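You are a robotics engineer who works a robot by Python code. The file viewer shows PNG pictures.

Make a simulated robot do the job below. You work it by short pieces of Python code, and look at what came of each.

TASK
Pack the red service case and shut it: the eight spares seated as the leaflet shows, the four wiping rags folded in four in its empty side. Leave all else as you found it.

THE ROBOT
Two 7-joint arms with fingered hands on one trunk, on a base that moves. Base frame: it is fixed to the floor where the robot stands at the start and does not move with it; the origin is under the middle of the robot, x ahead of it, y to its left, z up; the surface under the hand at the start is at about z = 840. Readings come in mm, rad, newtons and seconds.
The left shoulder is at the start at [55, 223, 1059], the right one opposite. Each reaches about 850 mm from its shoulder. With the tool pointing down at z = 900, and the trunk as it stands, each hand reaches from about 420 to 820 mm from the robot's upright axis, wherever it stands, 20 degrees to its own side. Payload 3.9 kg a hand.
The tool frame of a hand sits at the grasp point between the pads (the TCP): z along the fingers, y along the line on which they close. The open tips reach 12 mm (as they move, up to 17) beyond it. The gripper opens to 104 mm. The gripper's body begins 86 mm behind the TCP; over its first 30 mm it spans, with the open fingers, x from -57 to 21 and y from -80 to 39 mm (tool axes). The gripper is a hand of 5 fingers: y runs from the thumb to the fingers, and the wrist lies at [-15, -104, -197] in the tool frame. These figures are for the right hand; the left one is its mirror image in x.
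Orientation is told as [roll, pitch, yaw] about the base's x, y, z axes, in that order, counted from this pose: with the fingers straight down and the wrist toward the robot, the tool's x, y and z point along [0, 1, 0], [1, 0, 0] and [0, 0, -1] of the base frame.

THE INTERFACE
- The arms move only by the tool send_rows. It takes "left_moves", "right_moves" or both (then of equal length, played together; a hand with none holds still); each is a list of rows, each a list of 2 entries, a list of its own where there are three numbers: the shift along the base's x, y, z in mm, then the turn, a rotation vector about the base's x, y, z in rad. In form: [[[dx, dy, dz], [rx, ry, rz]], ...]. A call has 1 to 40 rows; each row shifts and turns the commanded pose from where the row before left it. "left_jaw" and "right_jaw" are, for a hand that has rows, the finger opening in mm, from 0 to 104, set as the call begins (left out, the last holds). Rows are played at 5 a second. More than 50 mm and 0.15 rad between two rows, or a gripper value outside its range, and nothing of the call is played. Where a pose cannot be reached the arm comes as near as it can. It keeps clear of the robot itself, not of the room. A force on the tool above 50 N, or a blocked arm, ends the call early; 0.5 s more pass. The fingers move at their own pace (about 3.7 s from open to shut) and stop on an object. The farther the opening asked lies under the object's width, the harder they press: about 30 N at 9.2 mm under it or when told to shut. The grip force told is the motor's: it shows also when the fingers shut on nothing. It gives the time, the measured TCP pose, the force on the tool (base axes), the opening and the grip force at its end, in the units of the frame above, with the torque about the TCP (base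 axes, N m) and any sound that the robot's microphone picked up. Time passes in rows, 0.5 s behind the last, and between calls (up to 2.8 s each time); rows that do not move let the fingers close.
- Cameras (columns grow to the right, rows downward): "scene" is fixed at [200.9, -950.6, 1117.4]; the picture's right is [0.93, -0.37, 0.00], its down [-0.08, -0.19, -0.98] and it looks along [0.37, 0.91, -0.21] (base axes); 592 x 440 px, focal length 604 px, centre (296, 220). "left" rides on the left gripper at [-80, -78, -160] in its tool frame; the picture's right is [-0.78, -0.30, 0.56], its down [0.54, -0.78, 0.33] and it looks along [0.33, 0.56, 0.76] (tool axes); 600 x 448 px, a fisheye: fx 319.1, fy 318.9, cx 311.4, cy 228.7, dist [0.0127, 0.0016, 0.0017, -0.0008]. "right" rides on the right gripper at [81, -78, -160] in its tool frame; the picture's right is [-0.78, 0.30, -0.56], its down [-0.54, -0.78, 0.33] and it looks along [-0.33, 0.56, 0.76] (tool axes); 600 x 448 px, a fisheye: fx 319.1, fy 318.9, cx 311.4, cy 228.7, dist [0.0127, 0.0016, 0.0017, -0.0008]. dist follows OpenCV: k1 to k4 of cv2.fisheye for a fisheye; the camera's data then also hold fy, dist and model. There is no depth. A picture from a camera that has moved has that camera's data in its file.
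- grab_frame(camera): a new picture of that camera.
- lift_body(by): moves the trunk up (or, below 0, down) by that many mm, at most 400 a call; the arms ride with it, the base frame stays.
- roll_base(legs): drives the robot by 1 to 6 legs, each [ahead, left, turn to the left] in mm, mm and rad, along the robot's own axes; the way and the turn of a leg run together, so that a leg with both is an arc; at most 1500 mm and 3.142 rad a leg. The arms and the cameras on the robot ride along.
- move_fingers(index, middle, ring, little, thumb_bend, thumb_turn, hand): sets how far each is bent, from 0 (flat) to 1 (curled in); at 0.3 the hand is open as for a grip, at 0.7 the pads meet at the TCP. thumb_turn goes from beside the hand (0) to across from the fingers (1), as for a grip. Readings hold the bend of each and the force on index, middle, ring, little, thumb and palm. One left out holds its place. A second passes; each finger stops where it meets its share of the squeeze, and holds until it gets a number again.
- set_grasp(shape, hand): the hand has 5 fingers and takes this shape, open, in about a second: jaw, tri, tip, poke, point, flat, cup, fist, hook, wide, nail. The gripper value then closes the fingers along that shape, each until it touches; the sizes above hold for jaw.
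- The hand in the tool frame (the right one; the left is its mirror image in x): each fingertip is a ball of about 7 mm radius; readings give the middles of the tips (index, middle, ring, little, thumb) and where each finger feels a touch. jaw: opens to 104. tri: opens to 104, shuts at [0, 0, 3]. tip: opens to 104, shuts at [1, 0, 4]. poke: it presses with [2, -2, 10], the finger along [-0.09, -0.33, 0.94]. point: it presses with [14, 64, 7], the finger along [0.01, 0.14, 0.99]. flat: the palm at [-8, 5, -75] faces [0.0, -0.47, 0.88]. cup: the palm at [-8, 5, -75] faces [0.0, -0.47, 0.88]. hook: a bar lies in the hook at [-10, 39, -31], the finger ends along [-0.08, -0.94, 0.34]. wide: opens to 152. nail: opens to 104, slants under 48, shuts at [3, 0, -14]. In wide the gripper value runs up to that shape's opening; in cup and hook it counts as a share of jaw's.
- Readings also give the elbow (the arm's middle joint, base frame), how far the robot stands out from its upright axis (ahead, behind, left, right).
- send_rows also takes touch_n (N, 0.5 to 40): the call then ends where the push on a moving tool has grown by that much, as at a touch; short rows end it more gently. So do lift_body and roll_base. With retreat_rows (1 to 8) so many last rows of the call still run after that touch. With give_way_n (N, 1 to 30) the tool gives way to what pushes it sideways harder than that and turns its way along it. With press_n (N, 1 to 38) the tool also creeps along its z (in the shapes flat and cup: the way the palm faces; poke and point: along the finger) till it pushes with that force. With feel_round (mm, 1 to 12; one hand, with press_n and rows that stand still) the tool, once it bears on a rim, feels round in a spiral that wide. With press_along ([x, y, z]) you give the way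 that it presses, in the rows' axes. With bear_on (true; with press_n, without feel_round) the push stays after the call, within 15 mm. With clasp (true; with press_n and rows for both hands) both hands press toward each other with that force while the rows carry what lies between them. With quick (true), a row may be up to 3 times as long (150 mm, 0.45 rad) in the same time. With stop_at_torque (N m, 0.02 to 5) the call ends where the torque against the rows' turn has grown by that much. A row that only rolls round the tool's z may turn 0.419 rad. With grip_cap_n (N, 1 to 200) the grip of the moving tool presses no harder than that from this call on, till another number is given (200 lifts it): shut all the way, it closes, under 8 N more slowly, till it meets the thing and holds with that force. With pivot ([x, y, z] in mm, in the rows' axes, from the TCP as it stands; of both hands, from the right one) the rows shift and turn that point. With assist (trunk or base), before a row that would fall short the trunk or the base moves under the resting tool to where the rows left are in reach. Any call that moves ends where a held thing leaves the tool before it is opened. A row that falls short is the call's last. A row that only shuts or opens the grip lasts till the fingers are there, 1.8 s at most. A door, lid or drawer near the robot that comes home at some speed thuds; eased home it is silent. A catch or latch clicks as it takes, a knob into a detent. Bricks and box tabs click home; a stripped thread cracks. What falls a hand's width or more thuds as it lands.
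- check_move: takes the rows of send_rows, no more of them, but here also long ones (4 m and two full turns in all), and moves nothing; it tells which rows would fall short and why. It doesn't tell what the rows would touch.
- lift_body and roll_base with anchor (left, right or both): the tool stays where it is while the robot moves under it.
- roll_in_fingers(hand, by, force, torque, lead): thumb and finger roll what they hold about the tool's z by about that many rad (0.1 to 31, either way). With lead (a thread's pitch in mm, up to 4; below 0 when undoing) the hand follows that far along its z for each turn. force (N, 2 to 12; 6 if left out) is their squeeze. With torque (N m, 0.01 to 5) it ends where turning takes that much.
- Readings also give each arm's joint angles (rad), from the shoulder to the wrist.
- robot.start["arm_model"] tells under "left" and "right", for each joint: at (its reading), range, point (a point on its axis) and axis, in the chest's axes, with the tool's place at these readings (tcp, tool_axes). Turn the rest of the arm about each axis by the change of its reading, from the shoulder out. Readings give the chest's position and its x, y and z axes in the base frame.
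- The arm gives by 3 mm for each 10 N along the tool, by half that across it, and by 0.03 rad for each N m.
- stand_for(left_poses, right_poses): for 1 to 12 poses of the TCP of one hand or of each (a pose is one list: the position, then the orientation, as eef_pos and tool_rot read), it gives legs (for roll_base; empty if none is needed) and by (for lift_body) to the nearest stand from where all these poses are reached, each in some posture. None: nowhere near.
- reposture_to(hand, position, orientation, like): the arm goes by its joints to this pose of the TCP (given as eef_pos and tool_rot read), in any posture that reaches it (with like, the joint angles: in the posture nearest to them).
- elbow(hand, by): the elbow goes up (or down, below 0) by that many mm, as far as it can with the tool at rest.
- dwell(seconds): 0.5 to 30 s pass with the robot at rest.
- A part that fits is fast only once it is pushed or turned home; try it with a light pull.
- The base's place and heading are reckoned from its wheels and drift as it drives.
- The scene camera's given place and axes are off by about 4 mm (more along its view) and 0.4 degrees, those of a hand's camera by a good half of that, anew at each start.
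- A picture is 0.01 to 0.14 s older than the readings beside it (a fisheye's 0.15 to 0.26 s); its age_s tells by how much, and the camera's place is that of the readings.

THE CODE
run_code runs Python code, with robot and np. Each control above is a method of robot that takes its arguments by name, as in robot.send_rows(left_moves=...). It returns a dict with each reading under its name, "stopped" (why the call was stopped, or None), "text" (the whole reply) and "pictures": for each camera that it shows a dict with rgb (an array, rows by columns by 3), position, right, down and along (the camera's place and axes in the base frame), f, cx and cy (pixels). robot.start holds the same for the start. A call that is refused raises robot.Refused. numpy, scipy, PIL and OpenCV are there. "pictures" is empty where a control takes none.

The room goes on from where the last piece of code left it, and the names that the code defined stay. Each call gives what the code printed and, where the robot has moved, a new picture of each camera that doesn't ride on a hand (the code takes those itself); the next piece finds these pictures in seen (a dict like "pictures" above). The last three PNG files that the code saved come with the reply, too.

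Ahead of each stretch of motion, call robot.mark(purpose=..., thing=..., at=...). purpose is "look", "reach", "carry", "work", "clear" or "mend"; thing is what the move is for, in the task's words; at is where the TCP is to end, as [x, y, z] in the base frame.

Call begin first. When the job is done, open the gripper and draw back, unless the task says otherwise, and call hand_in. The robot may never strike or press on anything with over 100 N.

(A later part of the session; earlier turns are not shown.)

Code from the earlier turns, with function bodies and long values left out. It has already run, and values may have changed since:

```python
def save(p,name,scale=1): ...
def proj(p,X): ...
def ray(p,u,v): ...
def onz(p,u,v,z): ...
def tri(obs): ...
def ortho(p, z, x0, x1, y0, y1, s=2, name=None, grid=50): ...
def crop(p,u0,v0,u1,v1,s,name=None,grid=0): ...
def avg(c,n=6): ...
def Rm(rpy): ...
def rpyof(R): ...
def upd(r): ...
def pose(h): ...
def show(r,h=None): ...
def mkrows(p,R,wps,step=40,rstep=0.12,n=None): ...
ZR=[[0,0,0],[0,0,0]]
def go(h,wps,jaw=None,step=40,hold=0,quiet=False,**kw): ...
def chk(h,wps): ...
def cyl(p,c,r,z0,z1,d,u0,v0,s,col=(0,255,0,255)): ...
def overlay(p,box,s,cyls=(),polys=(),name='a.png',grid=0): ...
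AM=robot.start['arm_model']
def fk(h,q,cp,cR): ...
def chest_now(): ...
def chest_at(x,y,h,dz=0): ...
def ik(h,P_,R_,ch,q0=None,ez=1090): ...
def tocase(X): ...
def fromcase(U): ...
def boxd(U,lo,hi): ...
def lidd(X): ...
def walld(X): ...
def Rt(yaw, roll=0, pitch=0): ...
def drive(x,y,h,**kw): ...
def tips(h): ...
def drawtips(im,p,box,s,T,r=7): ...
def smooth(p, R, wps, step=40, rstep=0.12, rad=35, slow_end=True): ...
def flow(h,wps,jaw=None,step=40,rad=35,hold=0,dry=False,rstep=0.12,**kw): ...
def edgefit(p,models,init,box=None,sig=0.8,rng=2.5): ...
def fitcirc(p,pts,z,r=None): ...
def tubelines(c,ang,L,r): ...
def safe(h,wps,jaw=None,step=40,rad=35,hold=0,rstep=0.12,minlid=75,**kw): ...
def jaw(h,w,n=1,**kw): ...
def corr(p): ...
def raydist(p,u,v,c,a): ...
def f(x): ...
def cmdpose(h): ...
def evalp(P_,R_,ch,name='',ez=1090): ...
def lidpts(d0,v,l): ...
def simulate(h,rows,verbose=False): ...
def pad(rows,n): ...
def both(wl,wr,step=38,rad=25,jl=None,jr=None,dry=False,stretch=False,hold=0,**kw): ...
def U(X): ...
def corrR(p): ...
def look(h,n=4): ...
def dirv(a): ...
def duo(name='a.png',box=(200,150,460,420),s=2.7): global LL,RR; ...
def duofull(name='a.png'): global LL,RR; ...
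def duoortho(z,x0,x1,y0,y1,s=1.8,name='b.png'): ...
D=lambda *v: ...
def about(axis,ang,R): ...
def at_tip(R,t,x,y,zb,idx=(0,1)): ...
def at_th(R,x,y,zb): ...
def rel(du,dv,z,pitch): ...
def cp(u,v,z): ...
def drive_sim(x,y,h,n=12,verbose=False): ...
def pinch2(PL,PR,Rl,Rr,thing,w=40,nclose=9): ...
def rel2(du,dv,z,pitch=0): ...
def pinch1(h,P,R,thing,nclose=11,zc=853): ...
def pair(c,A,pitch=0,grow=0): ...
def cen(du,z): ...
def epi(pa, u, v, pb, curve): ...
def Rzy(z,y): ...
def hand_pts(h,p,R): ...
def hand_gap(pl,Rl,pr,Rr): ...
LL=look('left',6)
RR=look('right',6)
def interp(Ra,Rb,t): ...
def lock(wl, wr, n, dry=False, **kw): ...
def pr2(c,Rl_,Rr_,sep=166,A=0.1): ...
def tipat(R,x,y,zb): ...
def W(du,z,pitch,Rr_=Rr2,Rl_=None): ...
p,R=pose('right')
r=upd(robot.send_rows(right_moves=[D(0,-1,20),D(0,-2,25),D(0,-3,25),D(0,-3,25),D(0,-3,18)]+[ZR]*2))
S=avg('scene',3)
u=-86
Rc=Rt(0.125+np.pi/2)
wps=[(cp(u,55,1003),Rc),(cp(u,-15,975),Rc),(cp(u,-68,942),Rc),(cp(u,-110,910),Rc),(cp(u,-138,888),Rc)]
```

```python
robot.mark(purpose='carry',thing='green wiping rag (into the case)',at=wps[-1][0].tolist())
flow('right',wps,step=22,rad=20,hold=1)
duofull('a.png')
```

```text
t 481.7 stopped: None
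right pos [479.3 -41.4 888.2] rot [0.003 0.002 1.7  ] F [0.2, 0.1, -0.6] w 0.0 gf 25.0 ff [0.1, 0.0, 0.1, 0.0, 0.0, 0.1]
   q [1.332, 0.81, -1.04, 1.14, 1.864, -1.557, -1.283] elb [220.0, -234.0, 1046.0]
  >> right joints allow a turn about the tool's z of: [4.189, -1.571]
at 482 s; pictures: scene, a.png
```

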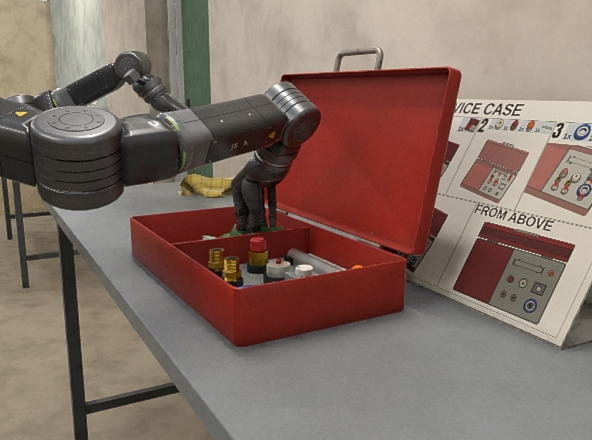

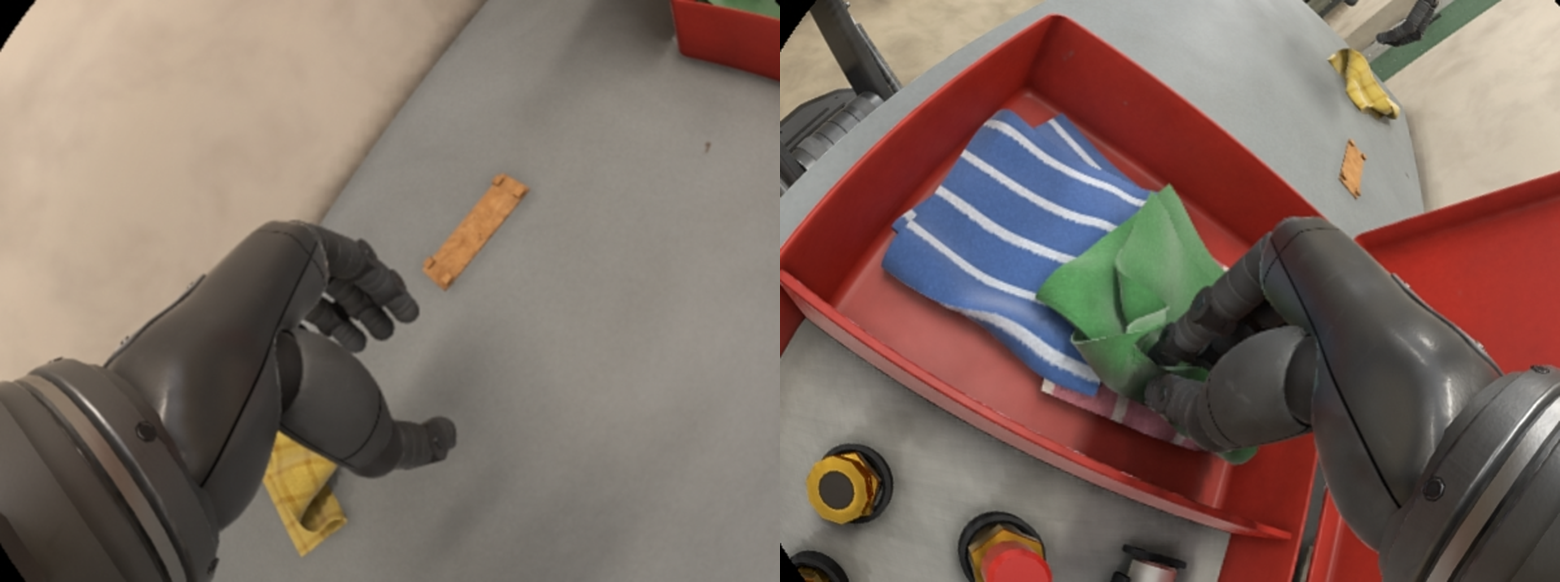

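```python
p,R=pose('right'); evc=dirv(0.121+np.pi/2)
robot.mark(purpose='clear',thing='green wiping rag',at=(p-evc*22+[0,0,90]).tolist())
def Dv(dv,dz): 
    q=evc*dv; return D(float(q[0]),float(q[1]),dz)
rows=[Dv(-4,-1),Dv(-4,-1),Dv(-4,0),Dv(-4,1),Dv(-3,4),Dv(-3,10),Dv(0,18),Dv(0,28),Dv(0,30),ZR]
r=upd(robot.send_rows(right_moves=rows,right_jaw=36)); show(r,'right')
duofull('a.png'); crop(RR,130,120,450,400,3.4,'b.png')
```

```text
t 484.0 stopped: None
right pos [482.8 -63.7 976.6] rot [0.003 0.002 1.7  ] F [0.2, -0.3, -0.6] w 36.0 gf 0.2 ff [0.0, 0.0, 0.0, 0.0, 0.0, 0.1]
   q [1.508, 0.812, -1.026, 1.07, 1.899, -1.724, -1.239] elb [227.9, -233.0, 1087.0]
  >> right joints allow a turn about the tool's z of: [4.363, -0.524]
at 484 s; pictures: scene, a.png, b.png
```

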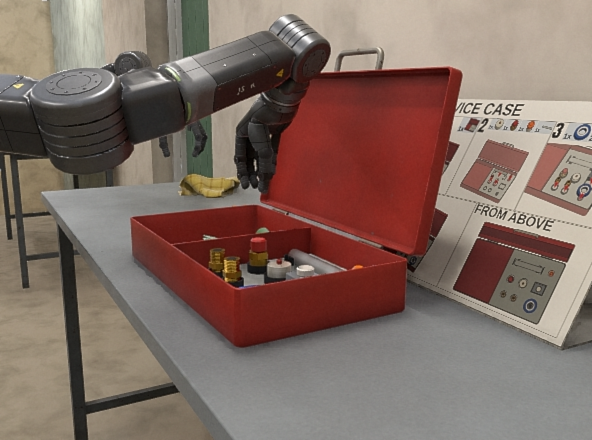

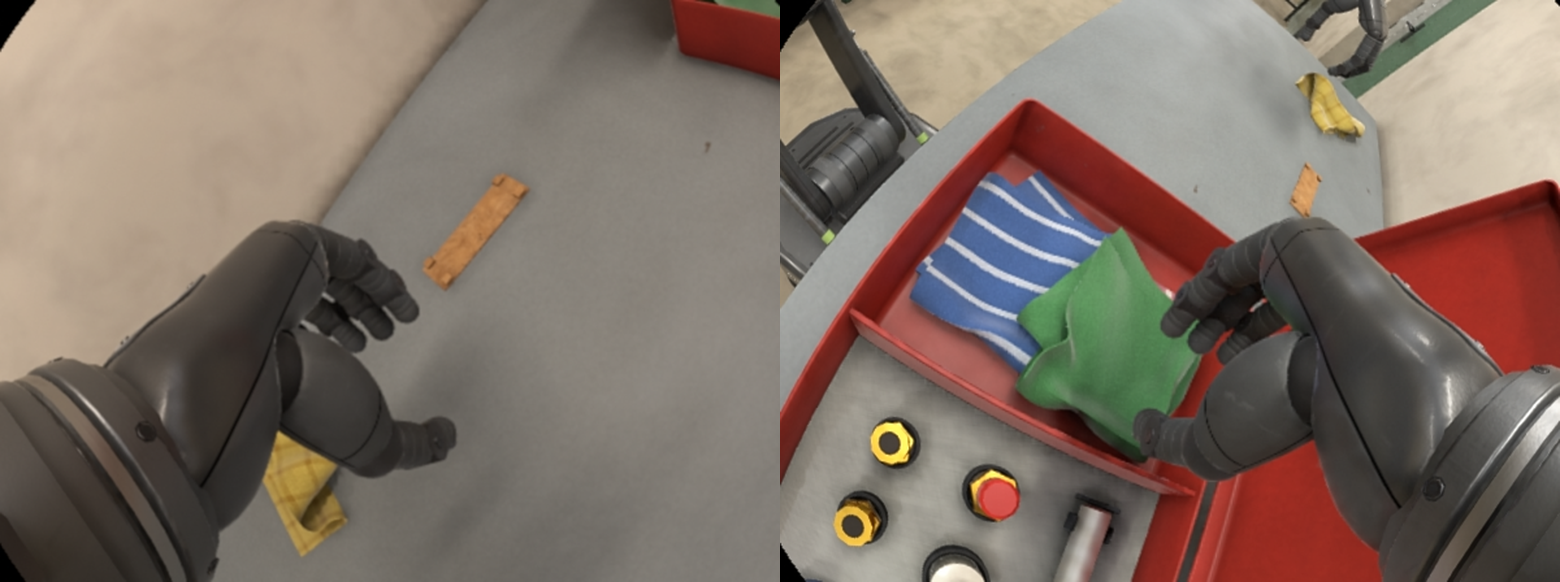

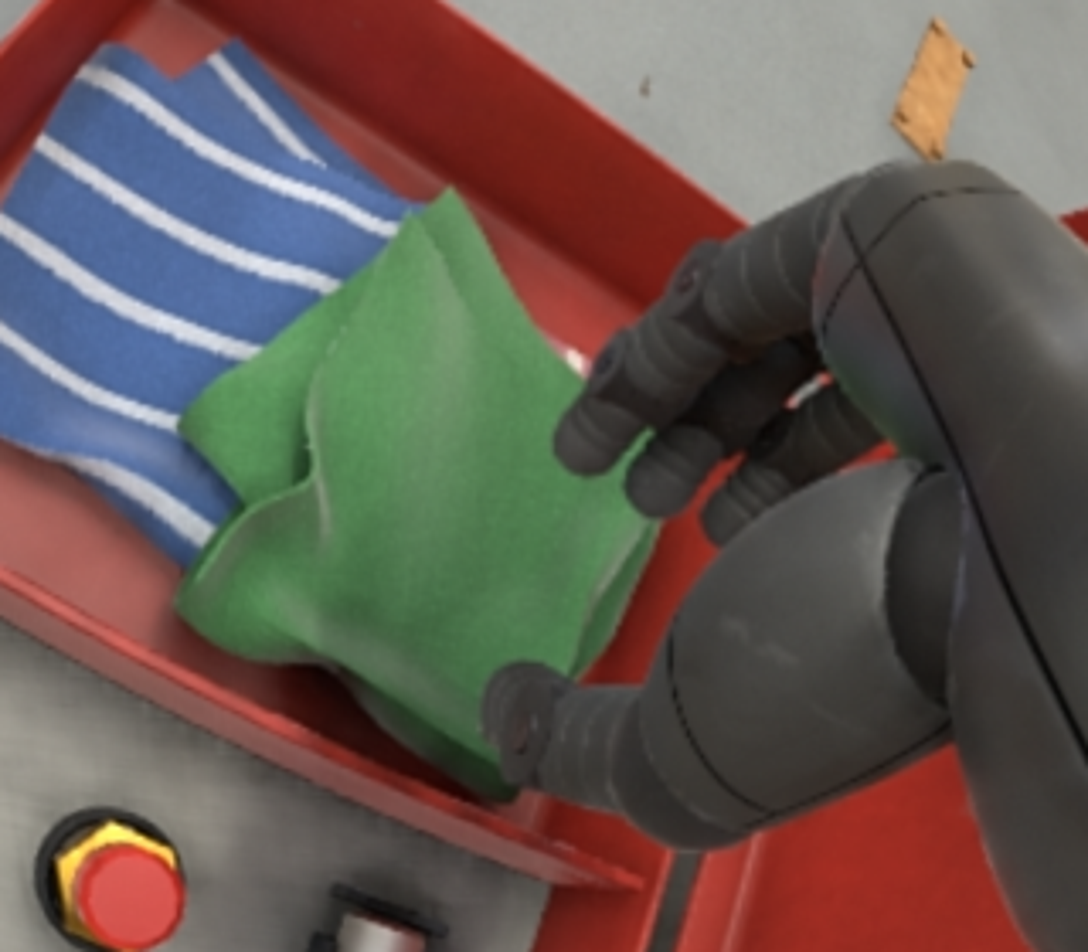

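```python
a=ortho(RR,872,320,580,-130,120,3.2); a.save('a.png')
S=avg('scene',4); crop(S,170,200,300,260,9,'b.png',grid=10)
```

```text
at 484 s; pictures: a.png, b.png
```

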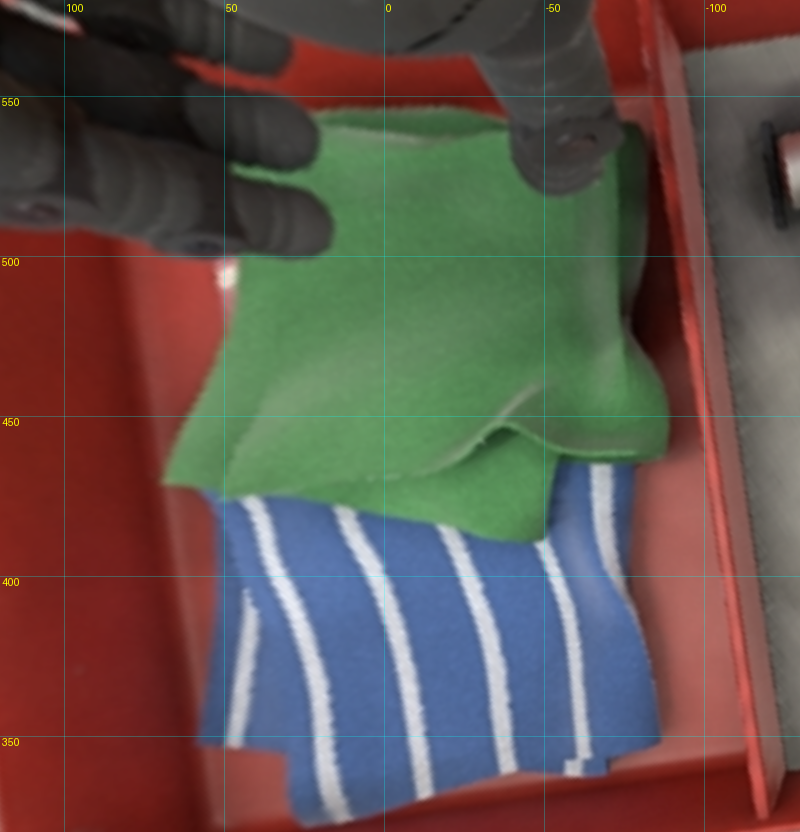

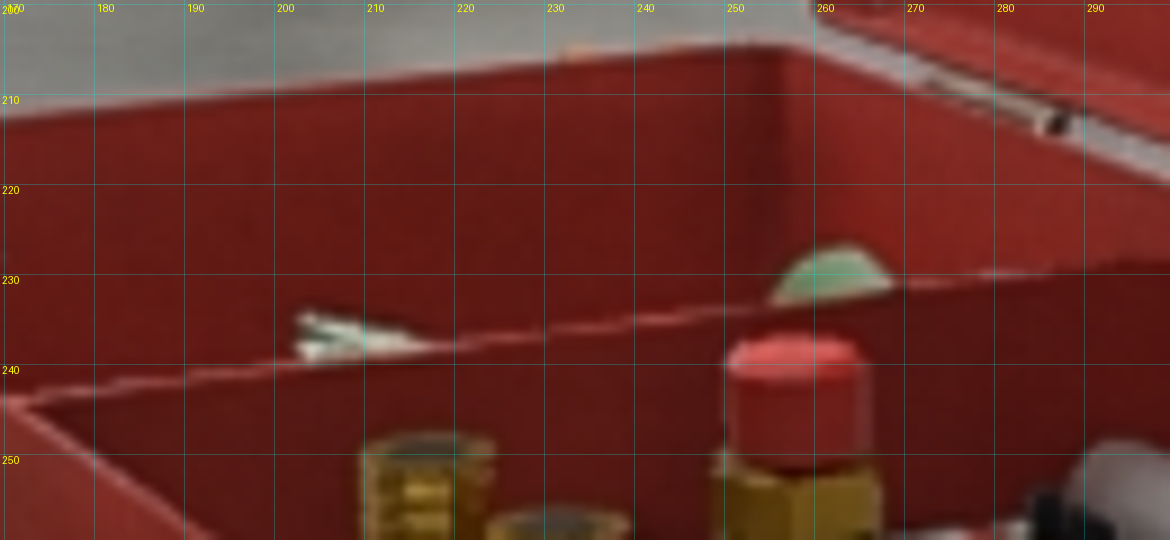

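```python
wl=[(np.array([480,600,990.]),Rt(-0.15)),(np.array([505,725,950.]),Rt(0.0))]
wr=[(np.array([455,-20,1030.]),Rt(1.45)),(np.array([400,130,1080.]),Rt(0.7))]
both(wl,wr,dry=True,stretch=True)
print(robot.check_move(left_moves=mkrows(*pose('left'),[(np.array([540,712,853.]),Rt(0.0))],40))['text'][:400])
```

```text
9 rows ok
sim gaps: arm-lid 447 cam-lid 382 hand-lid 356 wall 208; end elbow [ 120.  651. 1074.] [ 1.45  0.77 -0.85  0.79  1.2  -1.22 -0.25]
sim gaps: arm-lid 122 cam-lid 227 hand-lid 81 wall 330; end elbow [ 246. -206. 1140.] [ 1.73  0.72 -1.12  1.86  1.42 -1.49  0.56]
every row is in reach
left fingertips at the last pose, as now bent (base frame): [[572.0, 707.0, 849.0], [572.0, 724.0, 849.0], [573.0, 741.0, 853.0], [574.0, 755.0, 865.0], [507.0, 713.0, 850.0]]
at 484 s; pictures: scene
```

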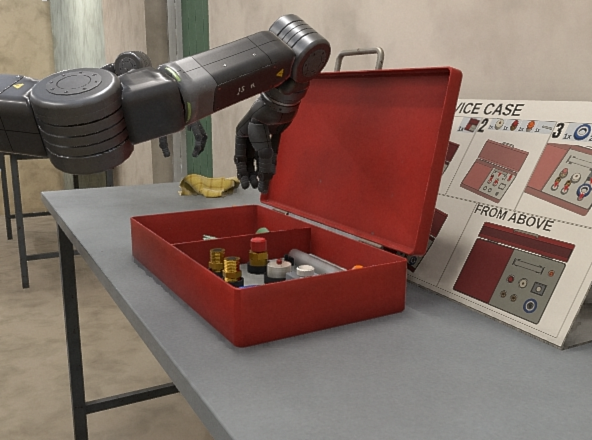

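```python
robot.mark(purpose='reach',thing='yellow wiping rag',at=[505.,725.,950.])
both(wl,wr,stretch=True,hold=1,jl=50,jr=44)
duofull('a.png'); ortho(LL,846,460,770,530,800,3.2).save('b.png')
```

```text
t 487.2 stopped: None
left pos [504.7 725.8 950.7] rot [-0.002  0.    -0.002] F [0.6, -0.6, -0.4] w 49.8 gf 0.1 ff [0.1, 0.1, 0.0, 0.1, 0.1, 0.0]
   q [1.44, 0.77, -0.808, 0.789, 1.175, -1.236, -0.262] elb [119.0, 649.0, 1073.0]
right pos [ 398.7  130.7 1080.2] rot [-0.003 -0.005  0.702] F [0.4, -0.2, -0.6] w 42.5 gf 0.0 ff [0.1, 0.0, 0.0, 0.0, 0.0, 0.1]
   q [1.758, 0.728, -1.152, 1.871, 1.424, -1.464, 0.571] elb [243.0, -210.0, 1147.0]
  >> left joints allow a turn about the tool's z of: [0.349, -1.571]
  >> right joints allow a turn about the tool's z of: [2.967, -2.269]
at 487 s; pictures: scene, a.png, b.png
```

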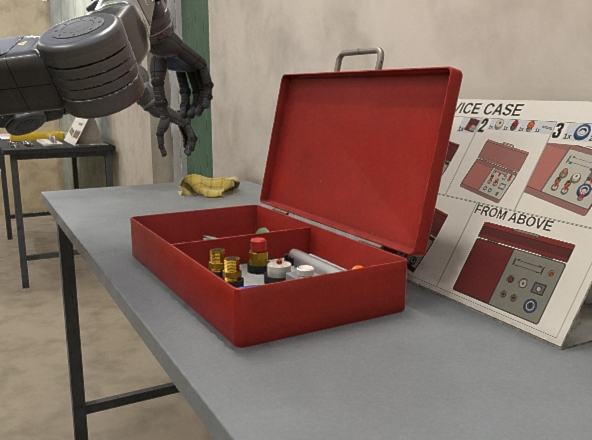

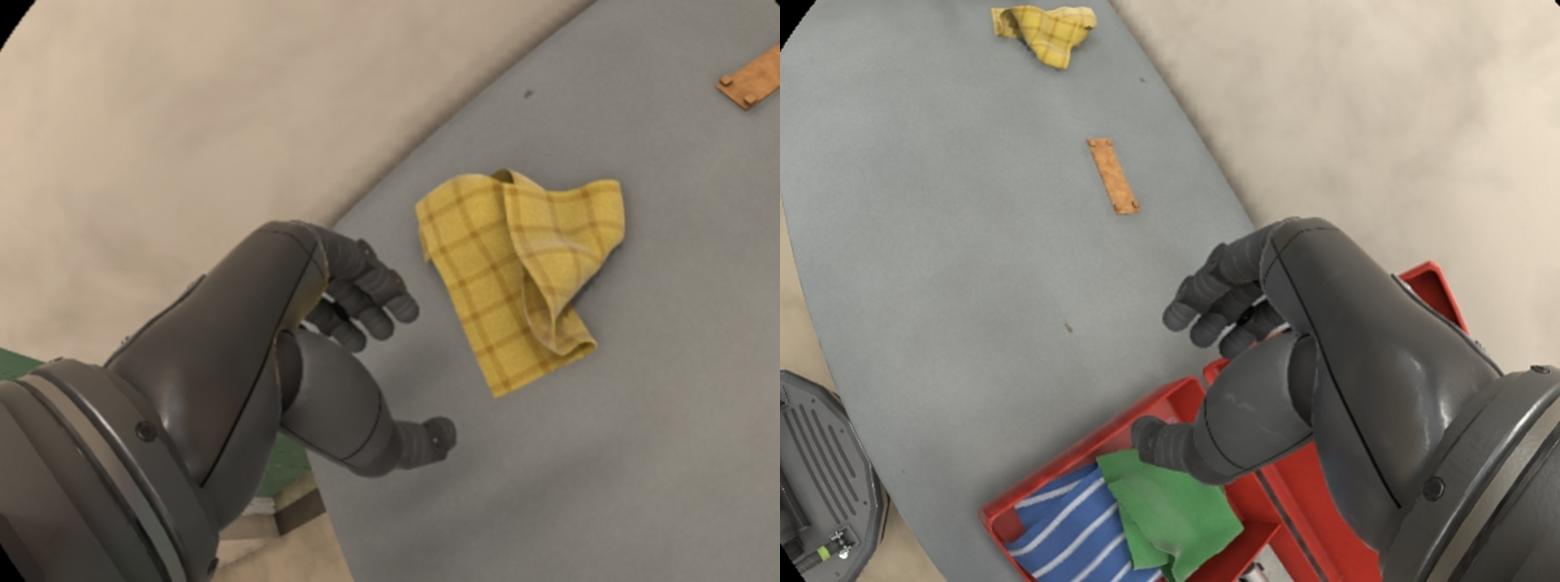

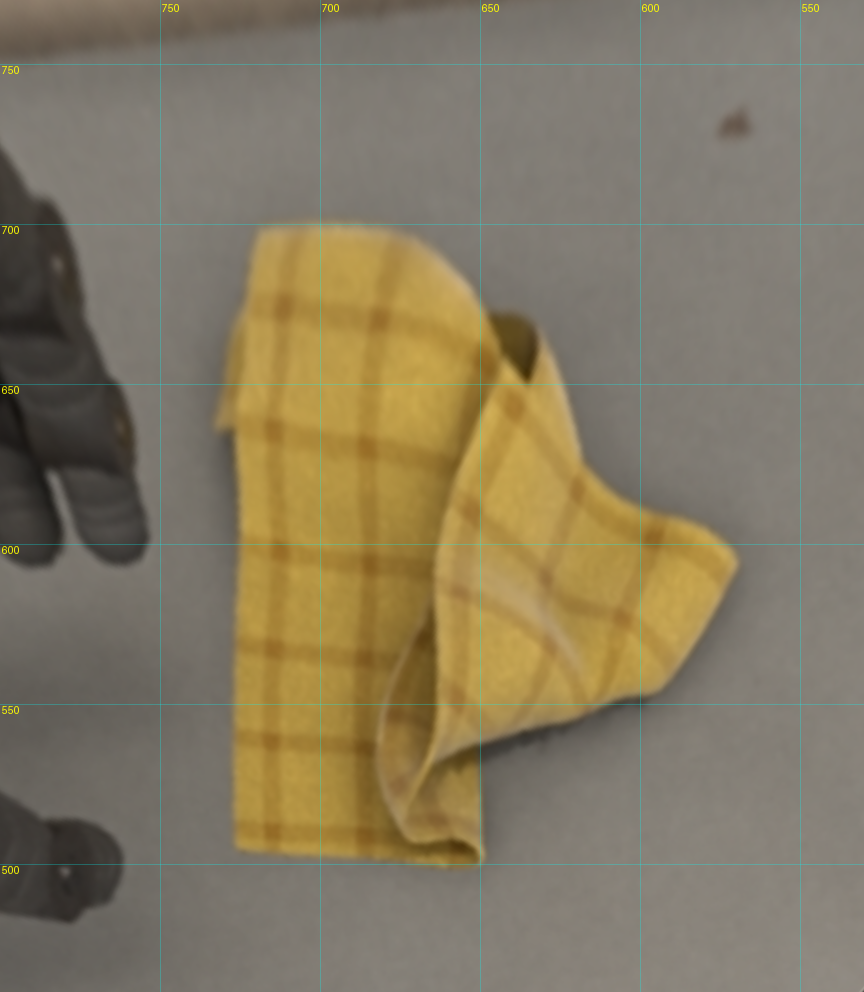

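```python
P=np.array([538,707,853.]); R=Rt(-0.15)
robot.mark(purpose='reach',thing='yellow wiping rag (corner)',at=P.tolist())
flow('left',[(np.r_[P[:2],900],R),(np.r_[P[:2],864],R)],jaw=48,step=22,rad=10)
r=upd(robot.send_rows(left_moves=[D(0,0,-5),D(0,0,-3)]+[ZR]*3,press_n=5)); show(r,'left')
print(tips('left').round())
duofull('a.png')
```

```text
t 488.8 stopped: None
left pos [538.6 707.3 864.2] rot [-0.005 -0.003 -0.145] F [0.2, -0.6, -0.2] w 49.0 gf 0.1 ff [0.0, 0.0, 0.1, 0.0, 0.0, 0.0]
   q [1.433, 0.559, -0.754, 0.361, 1.239, -1.075, -0.658] elb [165.0, 599.0, 1064.0]
  >> left joints allow a turn about the tool's z of: [0.0, -1.396]
t 490.3 stopped: None
left pos [539.  706.5 852.6] rot [-0.004 -0.007 -0.143] F [0.2, -0.6, 5.8] w 49.0 gf 0.1 ff [0.0, 0.0, 0.1, 0.0, 0.1, 0.1]
   q [1.424, 0.543, -0.745, 0.328, 1.243, -1.049, -0.682] elb [167.0, 595.0, 1061.0]
  >> left joints allow a turn about the tool's z of: [0.0, -1.396]
[[570. 696. 849.]
 [571. 713. 848.]
 [575. 730. 852.]
 [578. 743. 863.]
 [507. 711. 850.]]
at 490 s; pictures: scene, a.png
```

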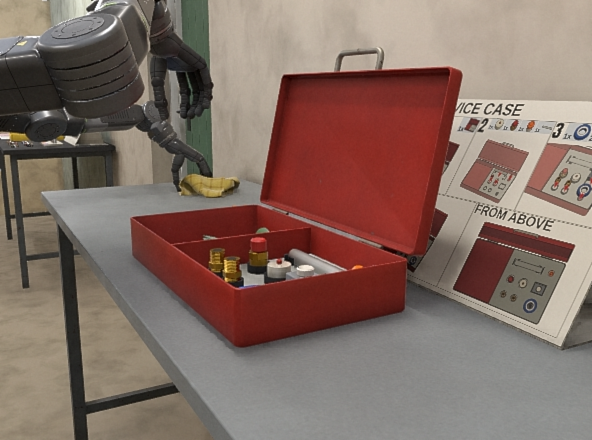

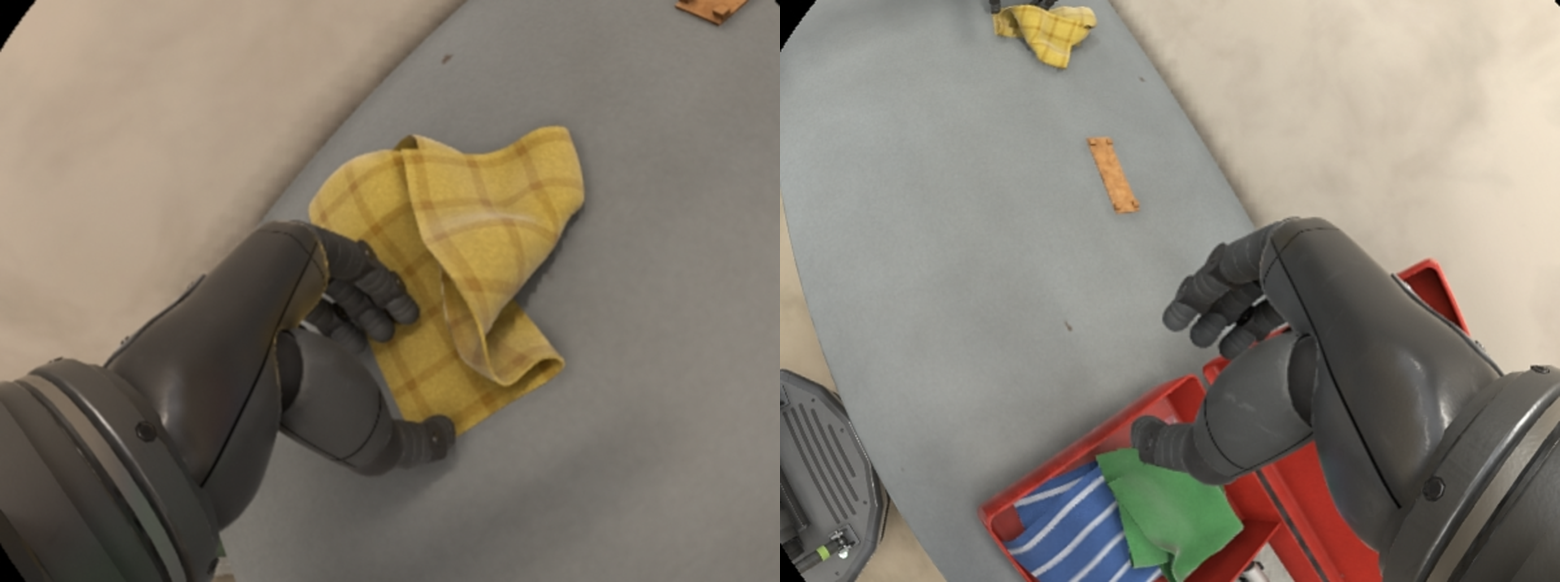

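```python
robot.mark(purpose='work',thing='yellow wiping rag (pinch)',at=list(map(float,pose('left')[0])))
r=upd(robot.send_rows(left_moves=[ZR]*11,left_jaw=0,grip_cap_n=25,press_n=5)); show(r,'left')
print(tips('left').round())
robot.mark(purpose='carry',thing='yellow wiping rag (lift by its corner)',at=[520.,690.,905.])
r=upd(robot.send_rows(left_moves=[D(0,0,8),D(-2,-2,12),D(-4,-4,16),D(-6,-6,18),ZR])); show(r,'left')
duofull('a.png')
```

```text
t 495.1 stopped: None
left pos [539.2 706.8 853.3] rot [-0.003 -0.007 -0.145] F [0.3, -1.7, 5.2] w 0.0 gf 24.7 ff [0.1, 0.1, 0.0, 0.0, 0.0, 0.0]
   q [1.426, 0.541, -0.742, 0.323, 1.241, -1.049, -0.688] elb [167.0, 595.0, 1061.0]
  >> left joints allow a turn about the tool's z of: [0.0, -1.396]
[[543. 698. 848.]
 [543. 718. 849.]
 [544. 734. 853.]
 [547. 748. 866.]
 [532. 708. 849.]]
t 496.3 stopped: None
left pos [525.8 695.  904.8] rot [-0.002 -0.004 -0.143] F [0.3, -0.9, -0.3] w 0.0 gf 25.3 ff [0.0, 0.0, 0.1, 0.1, 0.0, 0.0]
   q [1.382, 0.67, -0.75, 0.681, 1.196, -1.178, -0.449] elb [139.0, 627.0, 1055.0]
  >> left joints allow a turn about the tool's z of: [0.175, -1.571]
at 497 s; pictures: scene, a.png
```

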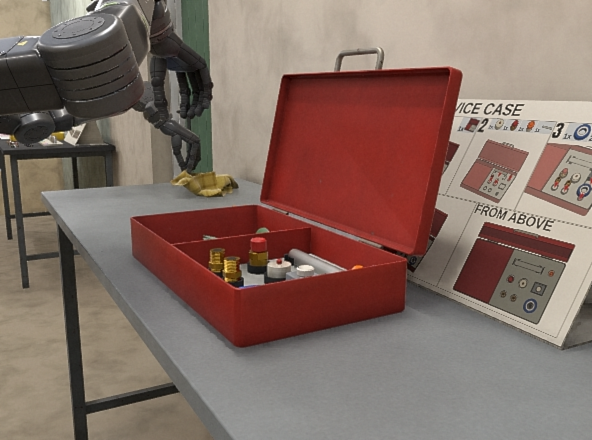

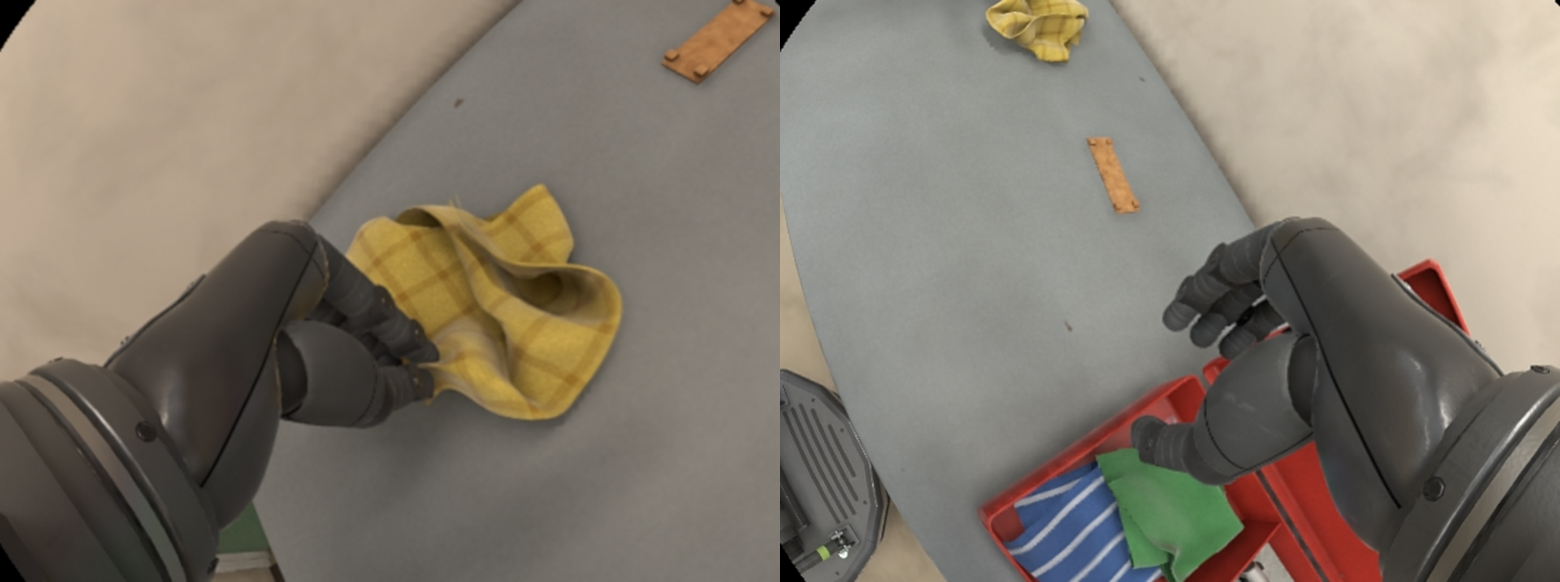

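```python
wps=[(np.array([500,665,1040.]),Rt(-0.15,0,-0.1)),(np.array([480,560,1190.]),Rt(-0.2,0,-0.3)),(np.array([480,370,1210.]),Rt(-0.2,0,-0.35))]
flow('left',wps,step=30,dry=True)
print(hand_gap(*wps[-1],*pose('right')))
robot.mark(purpose='carry',thing='yellow wiping rag (let it hang open)',at=wps[-1][0].tolist())
flow('left',wps,step=30,hold=4)
duofull('a.png')
S=avg('scene',3); crop(S,100,0,320,230,4.2,'b.png',grid=20)
```

```text
sim gaps: arm-lid 428 cam-lid 374 hand-lid 262 wall 197; end elbow [ 184.  579. 1142.] [ 1.71  0.47 -0.8   1.54  0.98 -1.54  0.5 ]
18 every row is in reach
152.5111526282814
t 502.0 stopped: None
left pos [ 479.8  369.7 1209.4] rot [ 0.003 -0.344 -0.203] F [-0.1, -0.6, 0.0] w 0.0 gf 25.3 ff [0.1, 0.0, 0.1, 0.1, 0.1, 0.0]
   q [1.716, 0.48, -0.796, 1.541, 0.986, -1.545, 0.501] elb [182.0, 578.0, 1144.0]
  >> left joints allow a turn about the tool's z of: [1.571, -2.094]
at 504 s; pictures: scene, a.png, b.png
```

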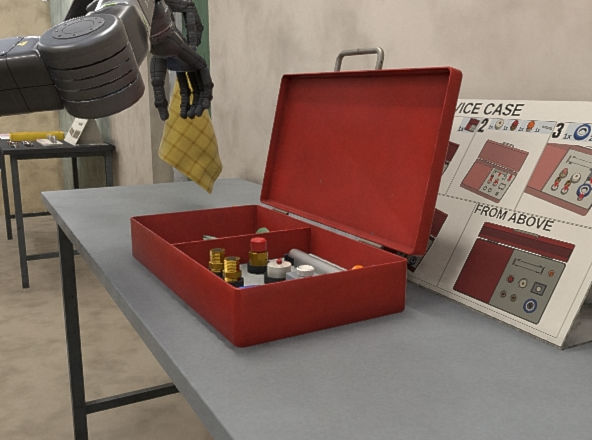

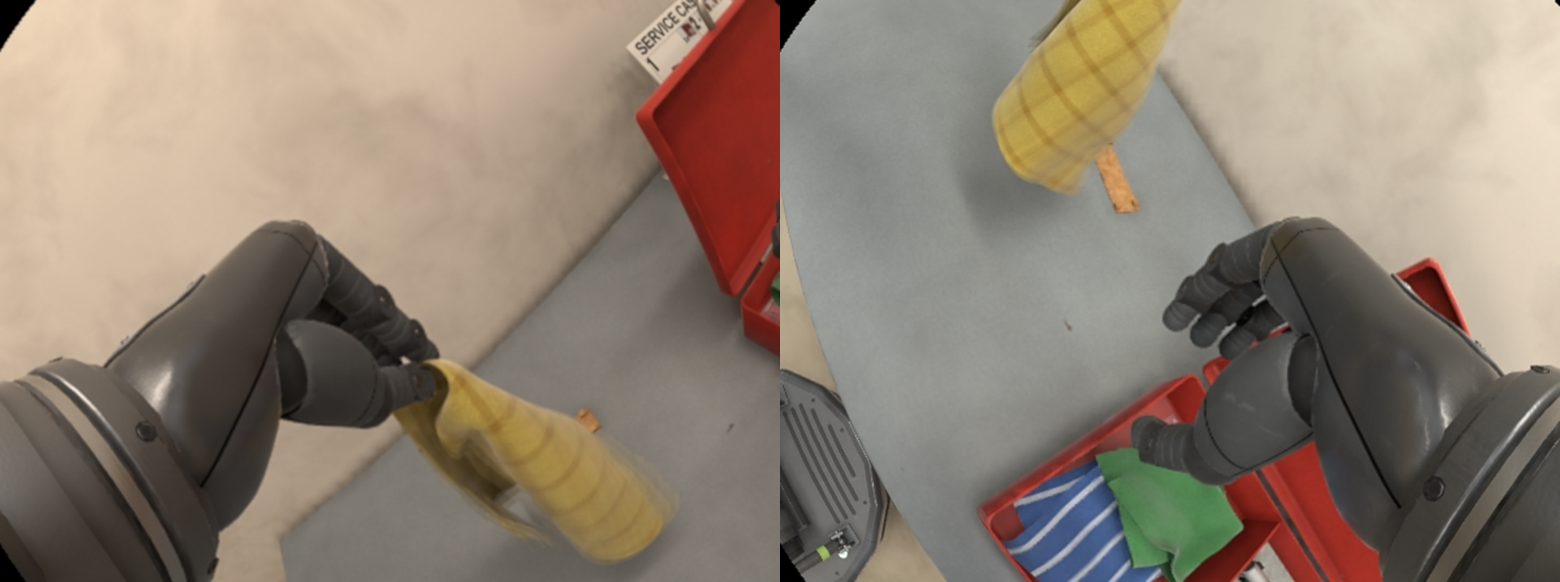

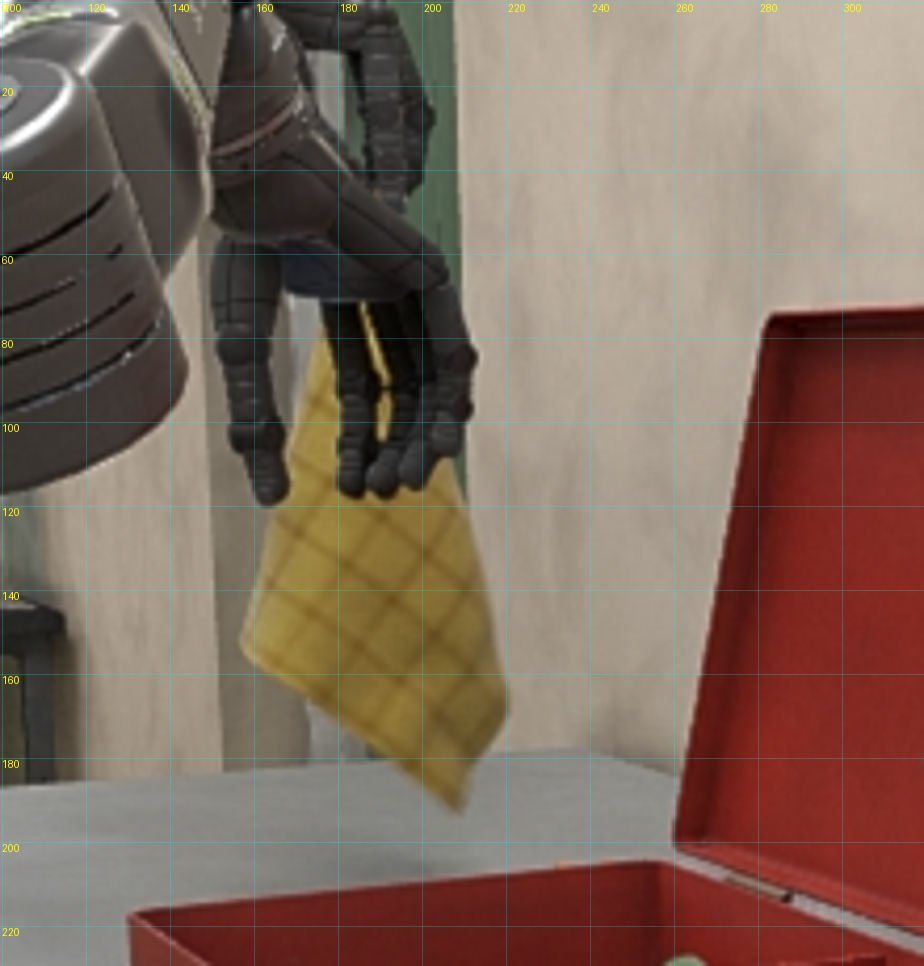

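```python
duofull('c.png')
a=crop(LL,280,250,560,448,4.4,grid=20); a.save('a.png')
b=crop(RR,130,0,340,170,5,grid=20); b.save('b.png')
S=avg('scene',3)
```

```text
at 509 s; pictures: c.png, a.png, b.png
```

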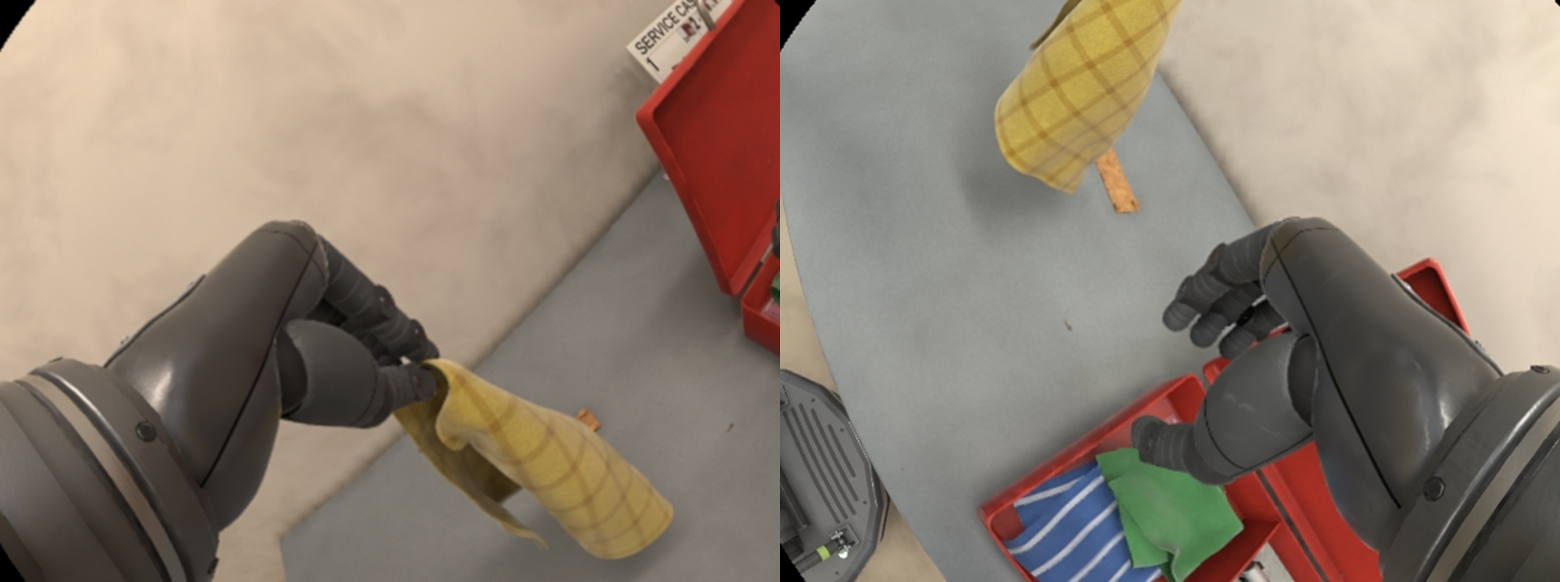

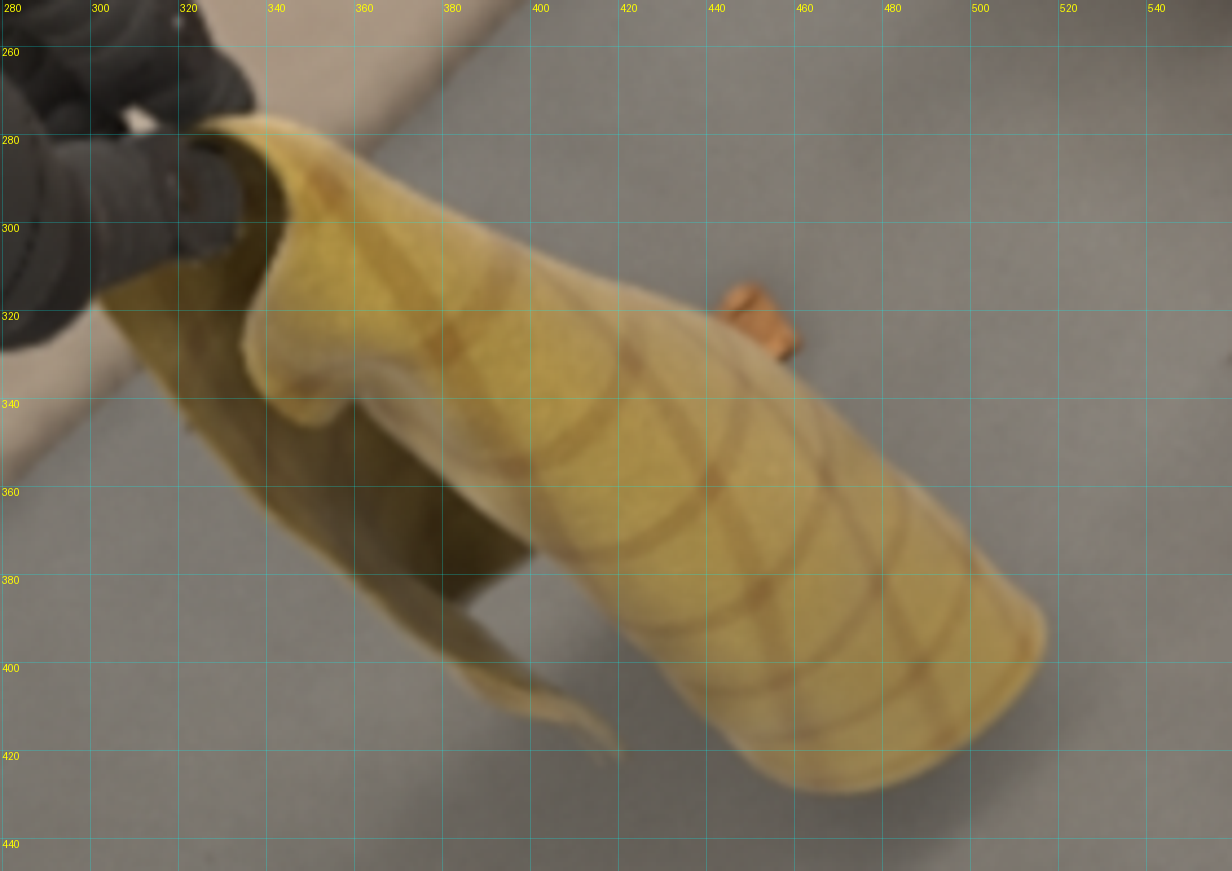

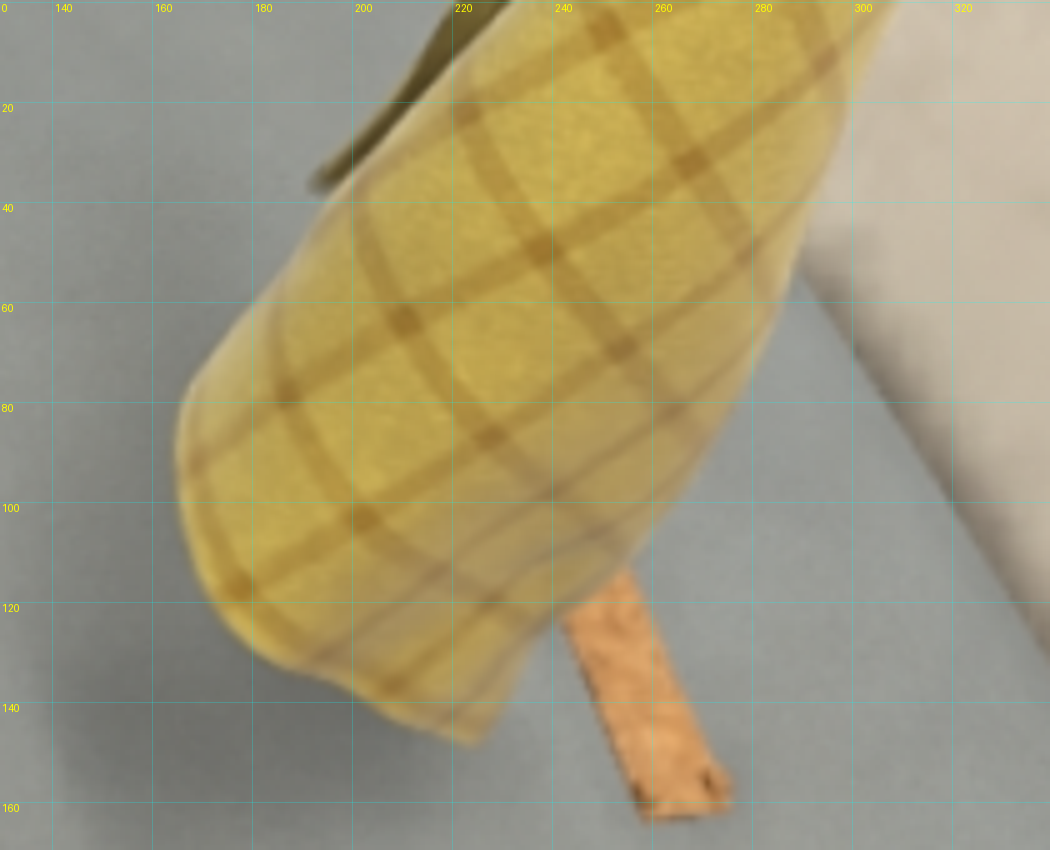

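```python
print('B',tri([(LL,420,421),(RR,191,37)]) if True else '')
```

```text
B (array([ 433.2,  405.9, 1021.6]), [[0.4, 2.0], [1.9, 0.2]])
at 509 s; pictures: none, as the robot has not moved
```

```python
print('C',tri([(S,209,193),(RR,225,148)]))
print('curl',tri([(S,157.5,152),(RR,166,85),(LL,466,430)]))
for roll,pit,yaw in((0.6,-0.2,-0.2),(0.8,-0.2,-0.2),(0.7,-0.1,0.2),(0.7,-0.4,0.3)):
    R=Rt(yaw,roll,pit); print(roll,pit,yaw,R[:,2].round(2),hand_gap(np.array([480,370,1210.]),R,*pose('right')))
    flow('left',[(np.array([480,370,1210.]),R)],dry=True)
print(AM['left']['range'])
```

```text
C (array([507.7, 330.4, 895.7]), [[-2.2, 1.2], [3.9, -0.9]])
curl (array([409.4, 374.7, 984.1]), [[-1.5, 1.5], [3.0, -4.0], [2.2, -1.7]])
0.6 -0.2 -0.2 [ 0.27  0.52 -0.81] 66.62699529595864
sim gaps: arm-lid 358 cam-lid 295 hand-lid 245 wall 291; end elbow [ 200.  526. 1201.] [ 1.91  0.31 -1.13  1.46  0.73 -1.78  0.37]
6 every row is in reach
0.8 -0.2 -0.2 [ 0.28  0.68 -0.68] 51.87296657693497
sim gaps: arm-lid 333 cam-lid 273 hand-lid 238 wall 290; end elbow [ 202.  514. 1208.] [ 1.94  0.28 -1.24  1.49  0.63 -1.82  0.34]
7 every row is in reach
0.7 -0.1 0.2 [-0.05  0.65 -0.76] 68.95648190923794
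sim gaps: arm-lid 290 cam-lid 213 hand-lid 239 wall 276; end elbow [ 210.  446. 1235.] [ 2.02  0.07 -1.31  1.06  0.68 -1.99  0.46]
8 every row is in reach
0.7 -0.4 0.3 [ 0.09  0.7  -0.7 ] 52.78559593653809
sim gaps: arm-lid 276 cam-lid 192 hand-lid 244 wall 282; end elbow [ 204.  460. 1244.] [ 2.07  0.11 -1.51  1.25  0.63 -1.99  0.79]
9 every row is in reach
[[-1.15192, 2.96706], [-0.40143, 2.56563], [-2.56563, 2.56563], [0.03491, 2.51327], [-2.86234, 2.86234], [-2.00713, 2.00713], [-3.00197, 3.00197]]
at 510 s; pictures: scene
```

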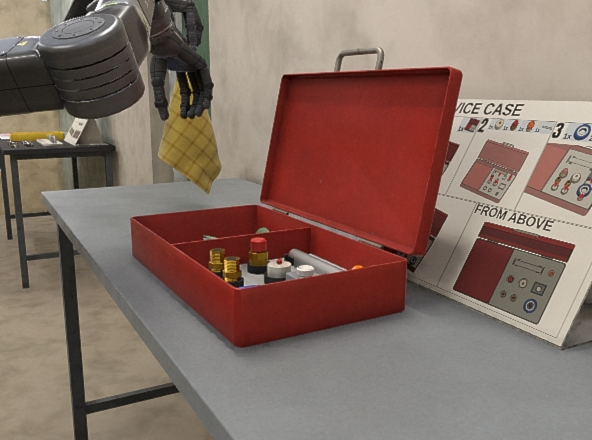

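```python
for P_,yaw,roll,pit in(((480,370,1210),-0.6,0.7,-0.1),((480,370,1210),-0.8,0.7,0.0),((480,370,1210),-0.6,0.8,-0.3),((480,400,1200),-0.6,0.8,-0.1),((480,400,1200),-0.9,0.9,-0.1),((520,400,1200),-0.5,0.8,-0.1)):
    R=Rt(yaw,roll,pit); print(P_,yaw,roll,pit,R[:,2].round(2),round(hand_gap(np.array(P_,float),R,*pose('right'))))
    simulate('left',smooth(*pose('left'),[(np.array(P_,float),R)],40,0.12,30))
```

```text
(480, 370, 1210) -0.6 0.7 -0.1 [ 0.43  0.49 -0.76] 94
sim gaps: arm-lid 387 cam-lid 347 hand-lid 238 wall 293; end elbow [ 189.  556. 1186.] [ 1.87  0.41 -1.05  1.54  0.89 -1.61 -0.  ]
(480, 370, 1210) -0.8 0.7 0.0 [ 0.46  0.45 -0.76] 125
sim gaps: arm-lid 399 cam-lid 368 hand-lid 239 wall 293; end elbow [ 188.  560. 1184.] [ 1.86  0.42 -1.    1.49  1.03 -1.58 -0.25]
(480, 370, 1210) -0.6 0.8 -0.3 [ 0.57  0.48 -0.67] 89
sim gaps: arm-lid 391 cam-lid 342 hand-lid 243 wall 295; end elbow [ 180.  579. 1165.] [ 1.8   0.49 -1.07  1.74  0.7  -1.52  0.16]
(480, 400, 1200) -0.6 0.8 -0.1 [ 0.46  0.55 -0.69] 114
sim gaps: arm-lid 391 cam-lid 351 hand-lid 258 wall 293; end elbow [ 178.  579. 1175.] [ 1.84  0.49 -1.08  1.63  0.83 -1.59 -0.03]
(480, 400, 1200) -0.9 0.9 -0.1 [ 0.65  0.44 -0.62] 166
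sim gaps: arm-lid 421 cam-lid 371 hand-lid 261 wall 294; end elbow [ 160.  611. 1149.] [ 1.75  0.6  -1.    1.73  0.93 -1.38 -0.29]
(520, 400, 1200) -0.5 0.8 -0.1 [ 0.4   0.6  -0.69] 113
sim gaps: arm-lid 351 cam-lid 301 hand-lid 242 wall 256; end elbow [ 193.  549. 1184.] [ 1.87  0.39 -1.14  1.43  0.76 -1.55 -0.02]
at 510 s; pictures: none, as the robot has not moved
```

```python
R=Rt(-0.55,0.8,-0.05)
robot.mark(purpose='work',thing='yellow wiping rag (tilt it open)',at=[480.,390.,1210.])
flow('left',[(np.array([480,390,1210.]),R)],rstep=0.14,hold=3)
```

```text
t 512.2 stopped: None
left pos [ 480.   390.3 1210.9] rot [ 0.798 -0.047 -0.553] F [0.0, -0.7, 0.2] w 0.0 gf 25.1 ff [0.0, 0.0, 0.1, 0.0, 0.1, 0.0]
   q [1.894, 0.426, -1.107, 1.553, 0.841, -1.656, -0.031] elb [185.0, 558.0, 1193.0]
  >> left joints allow a turn about the tool's z of: [1.571, -2.443]
at 512 s; pictures: scene
```

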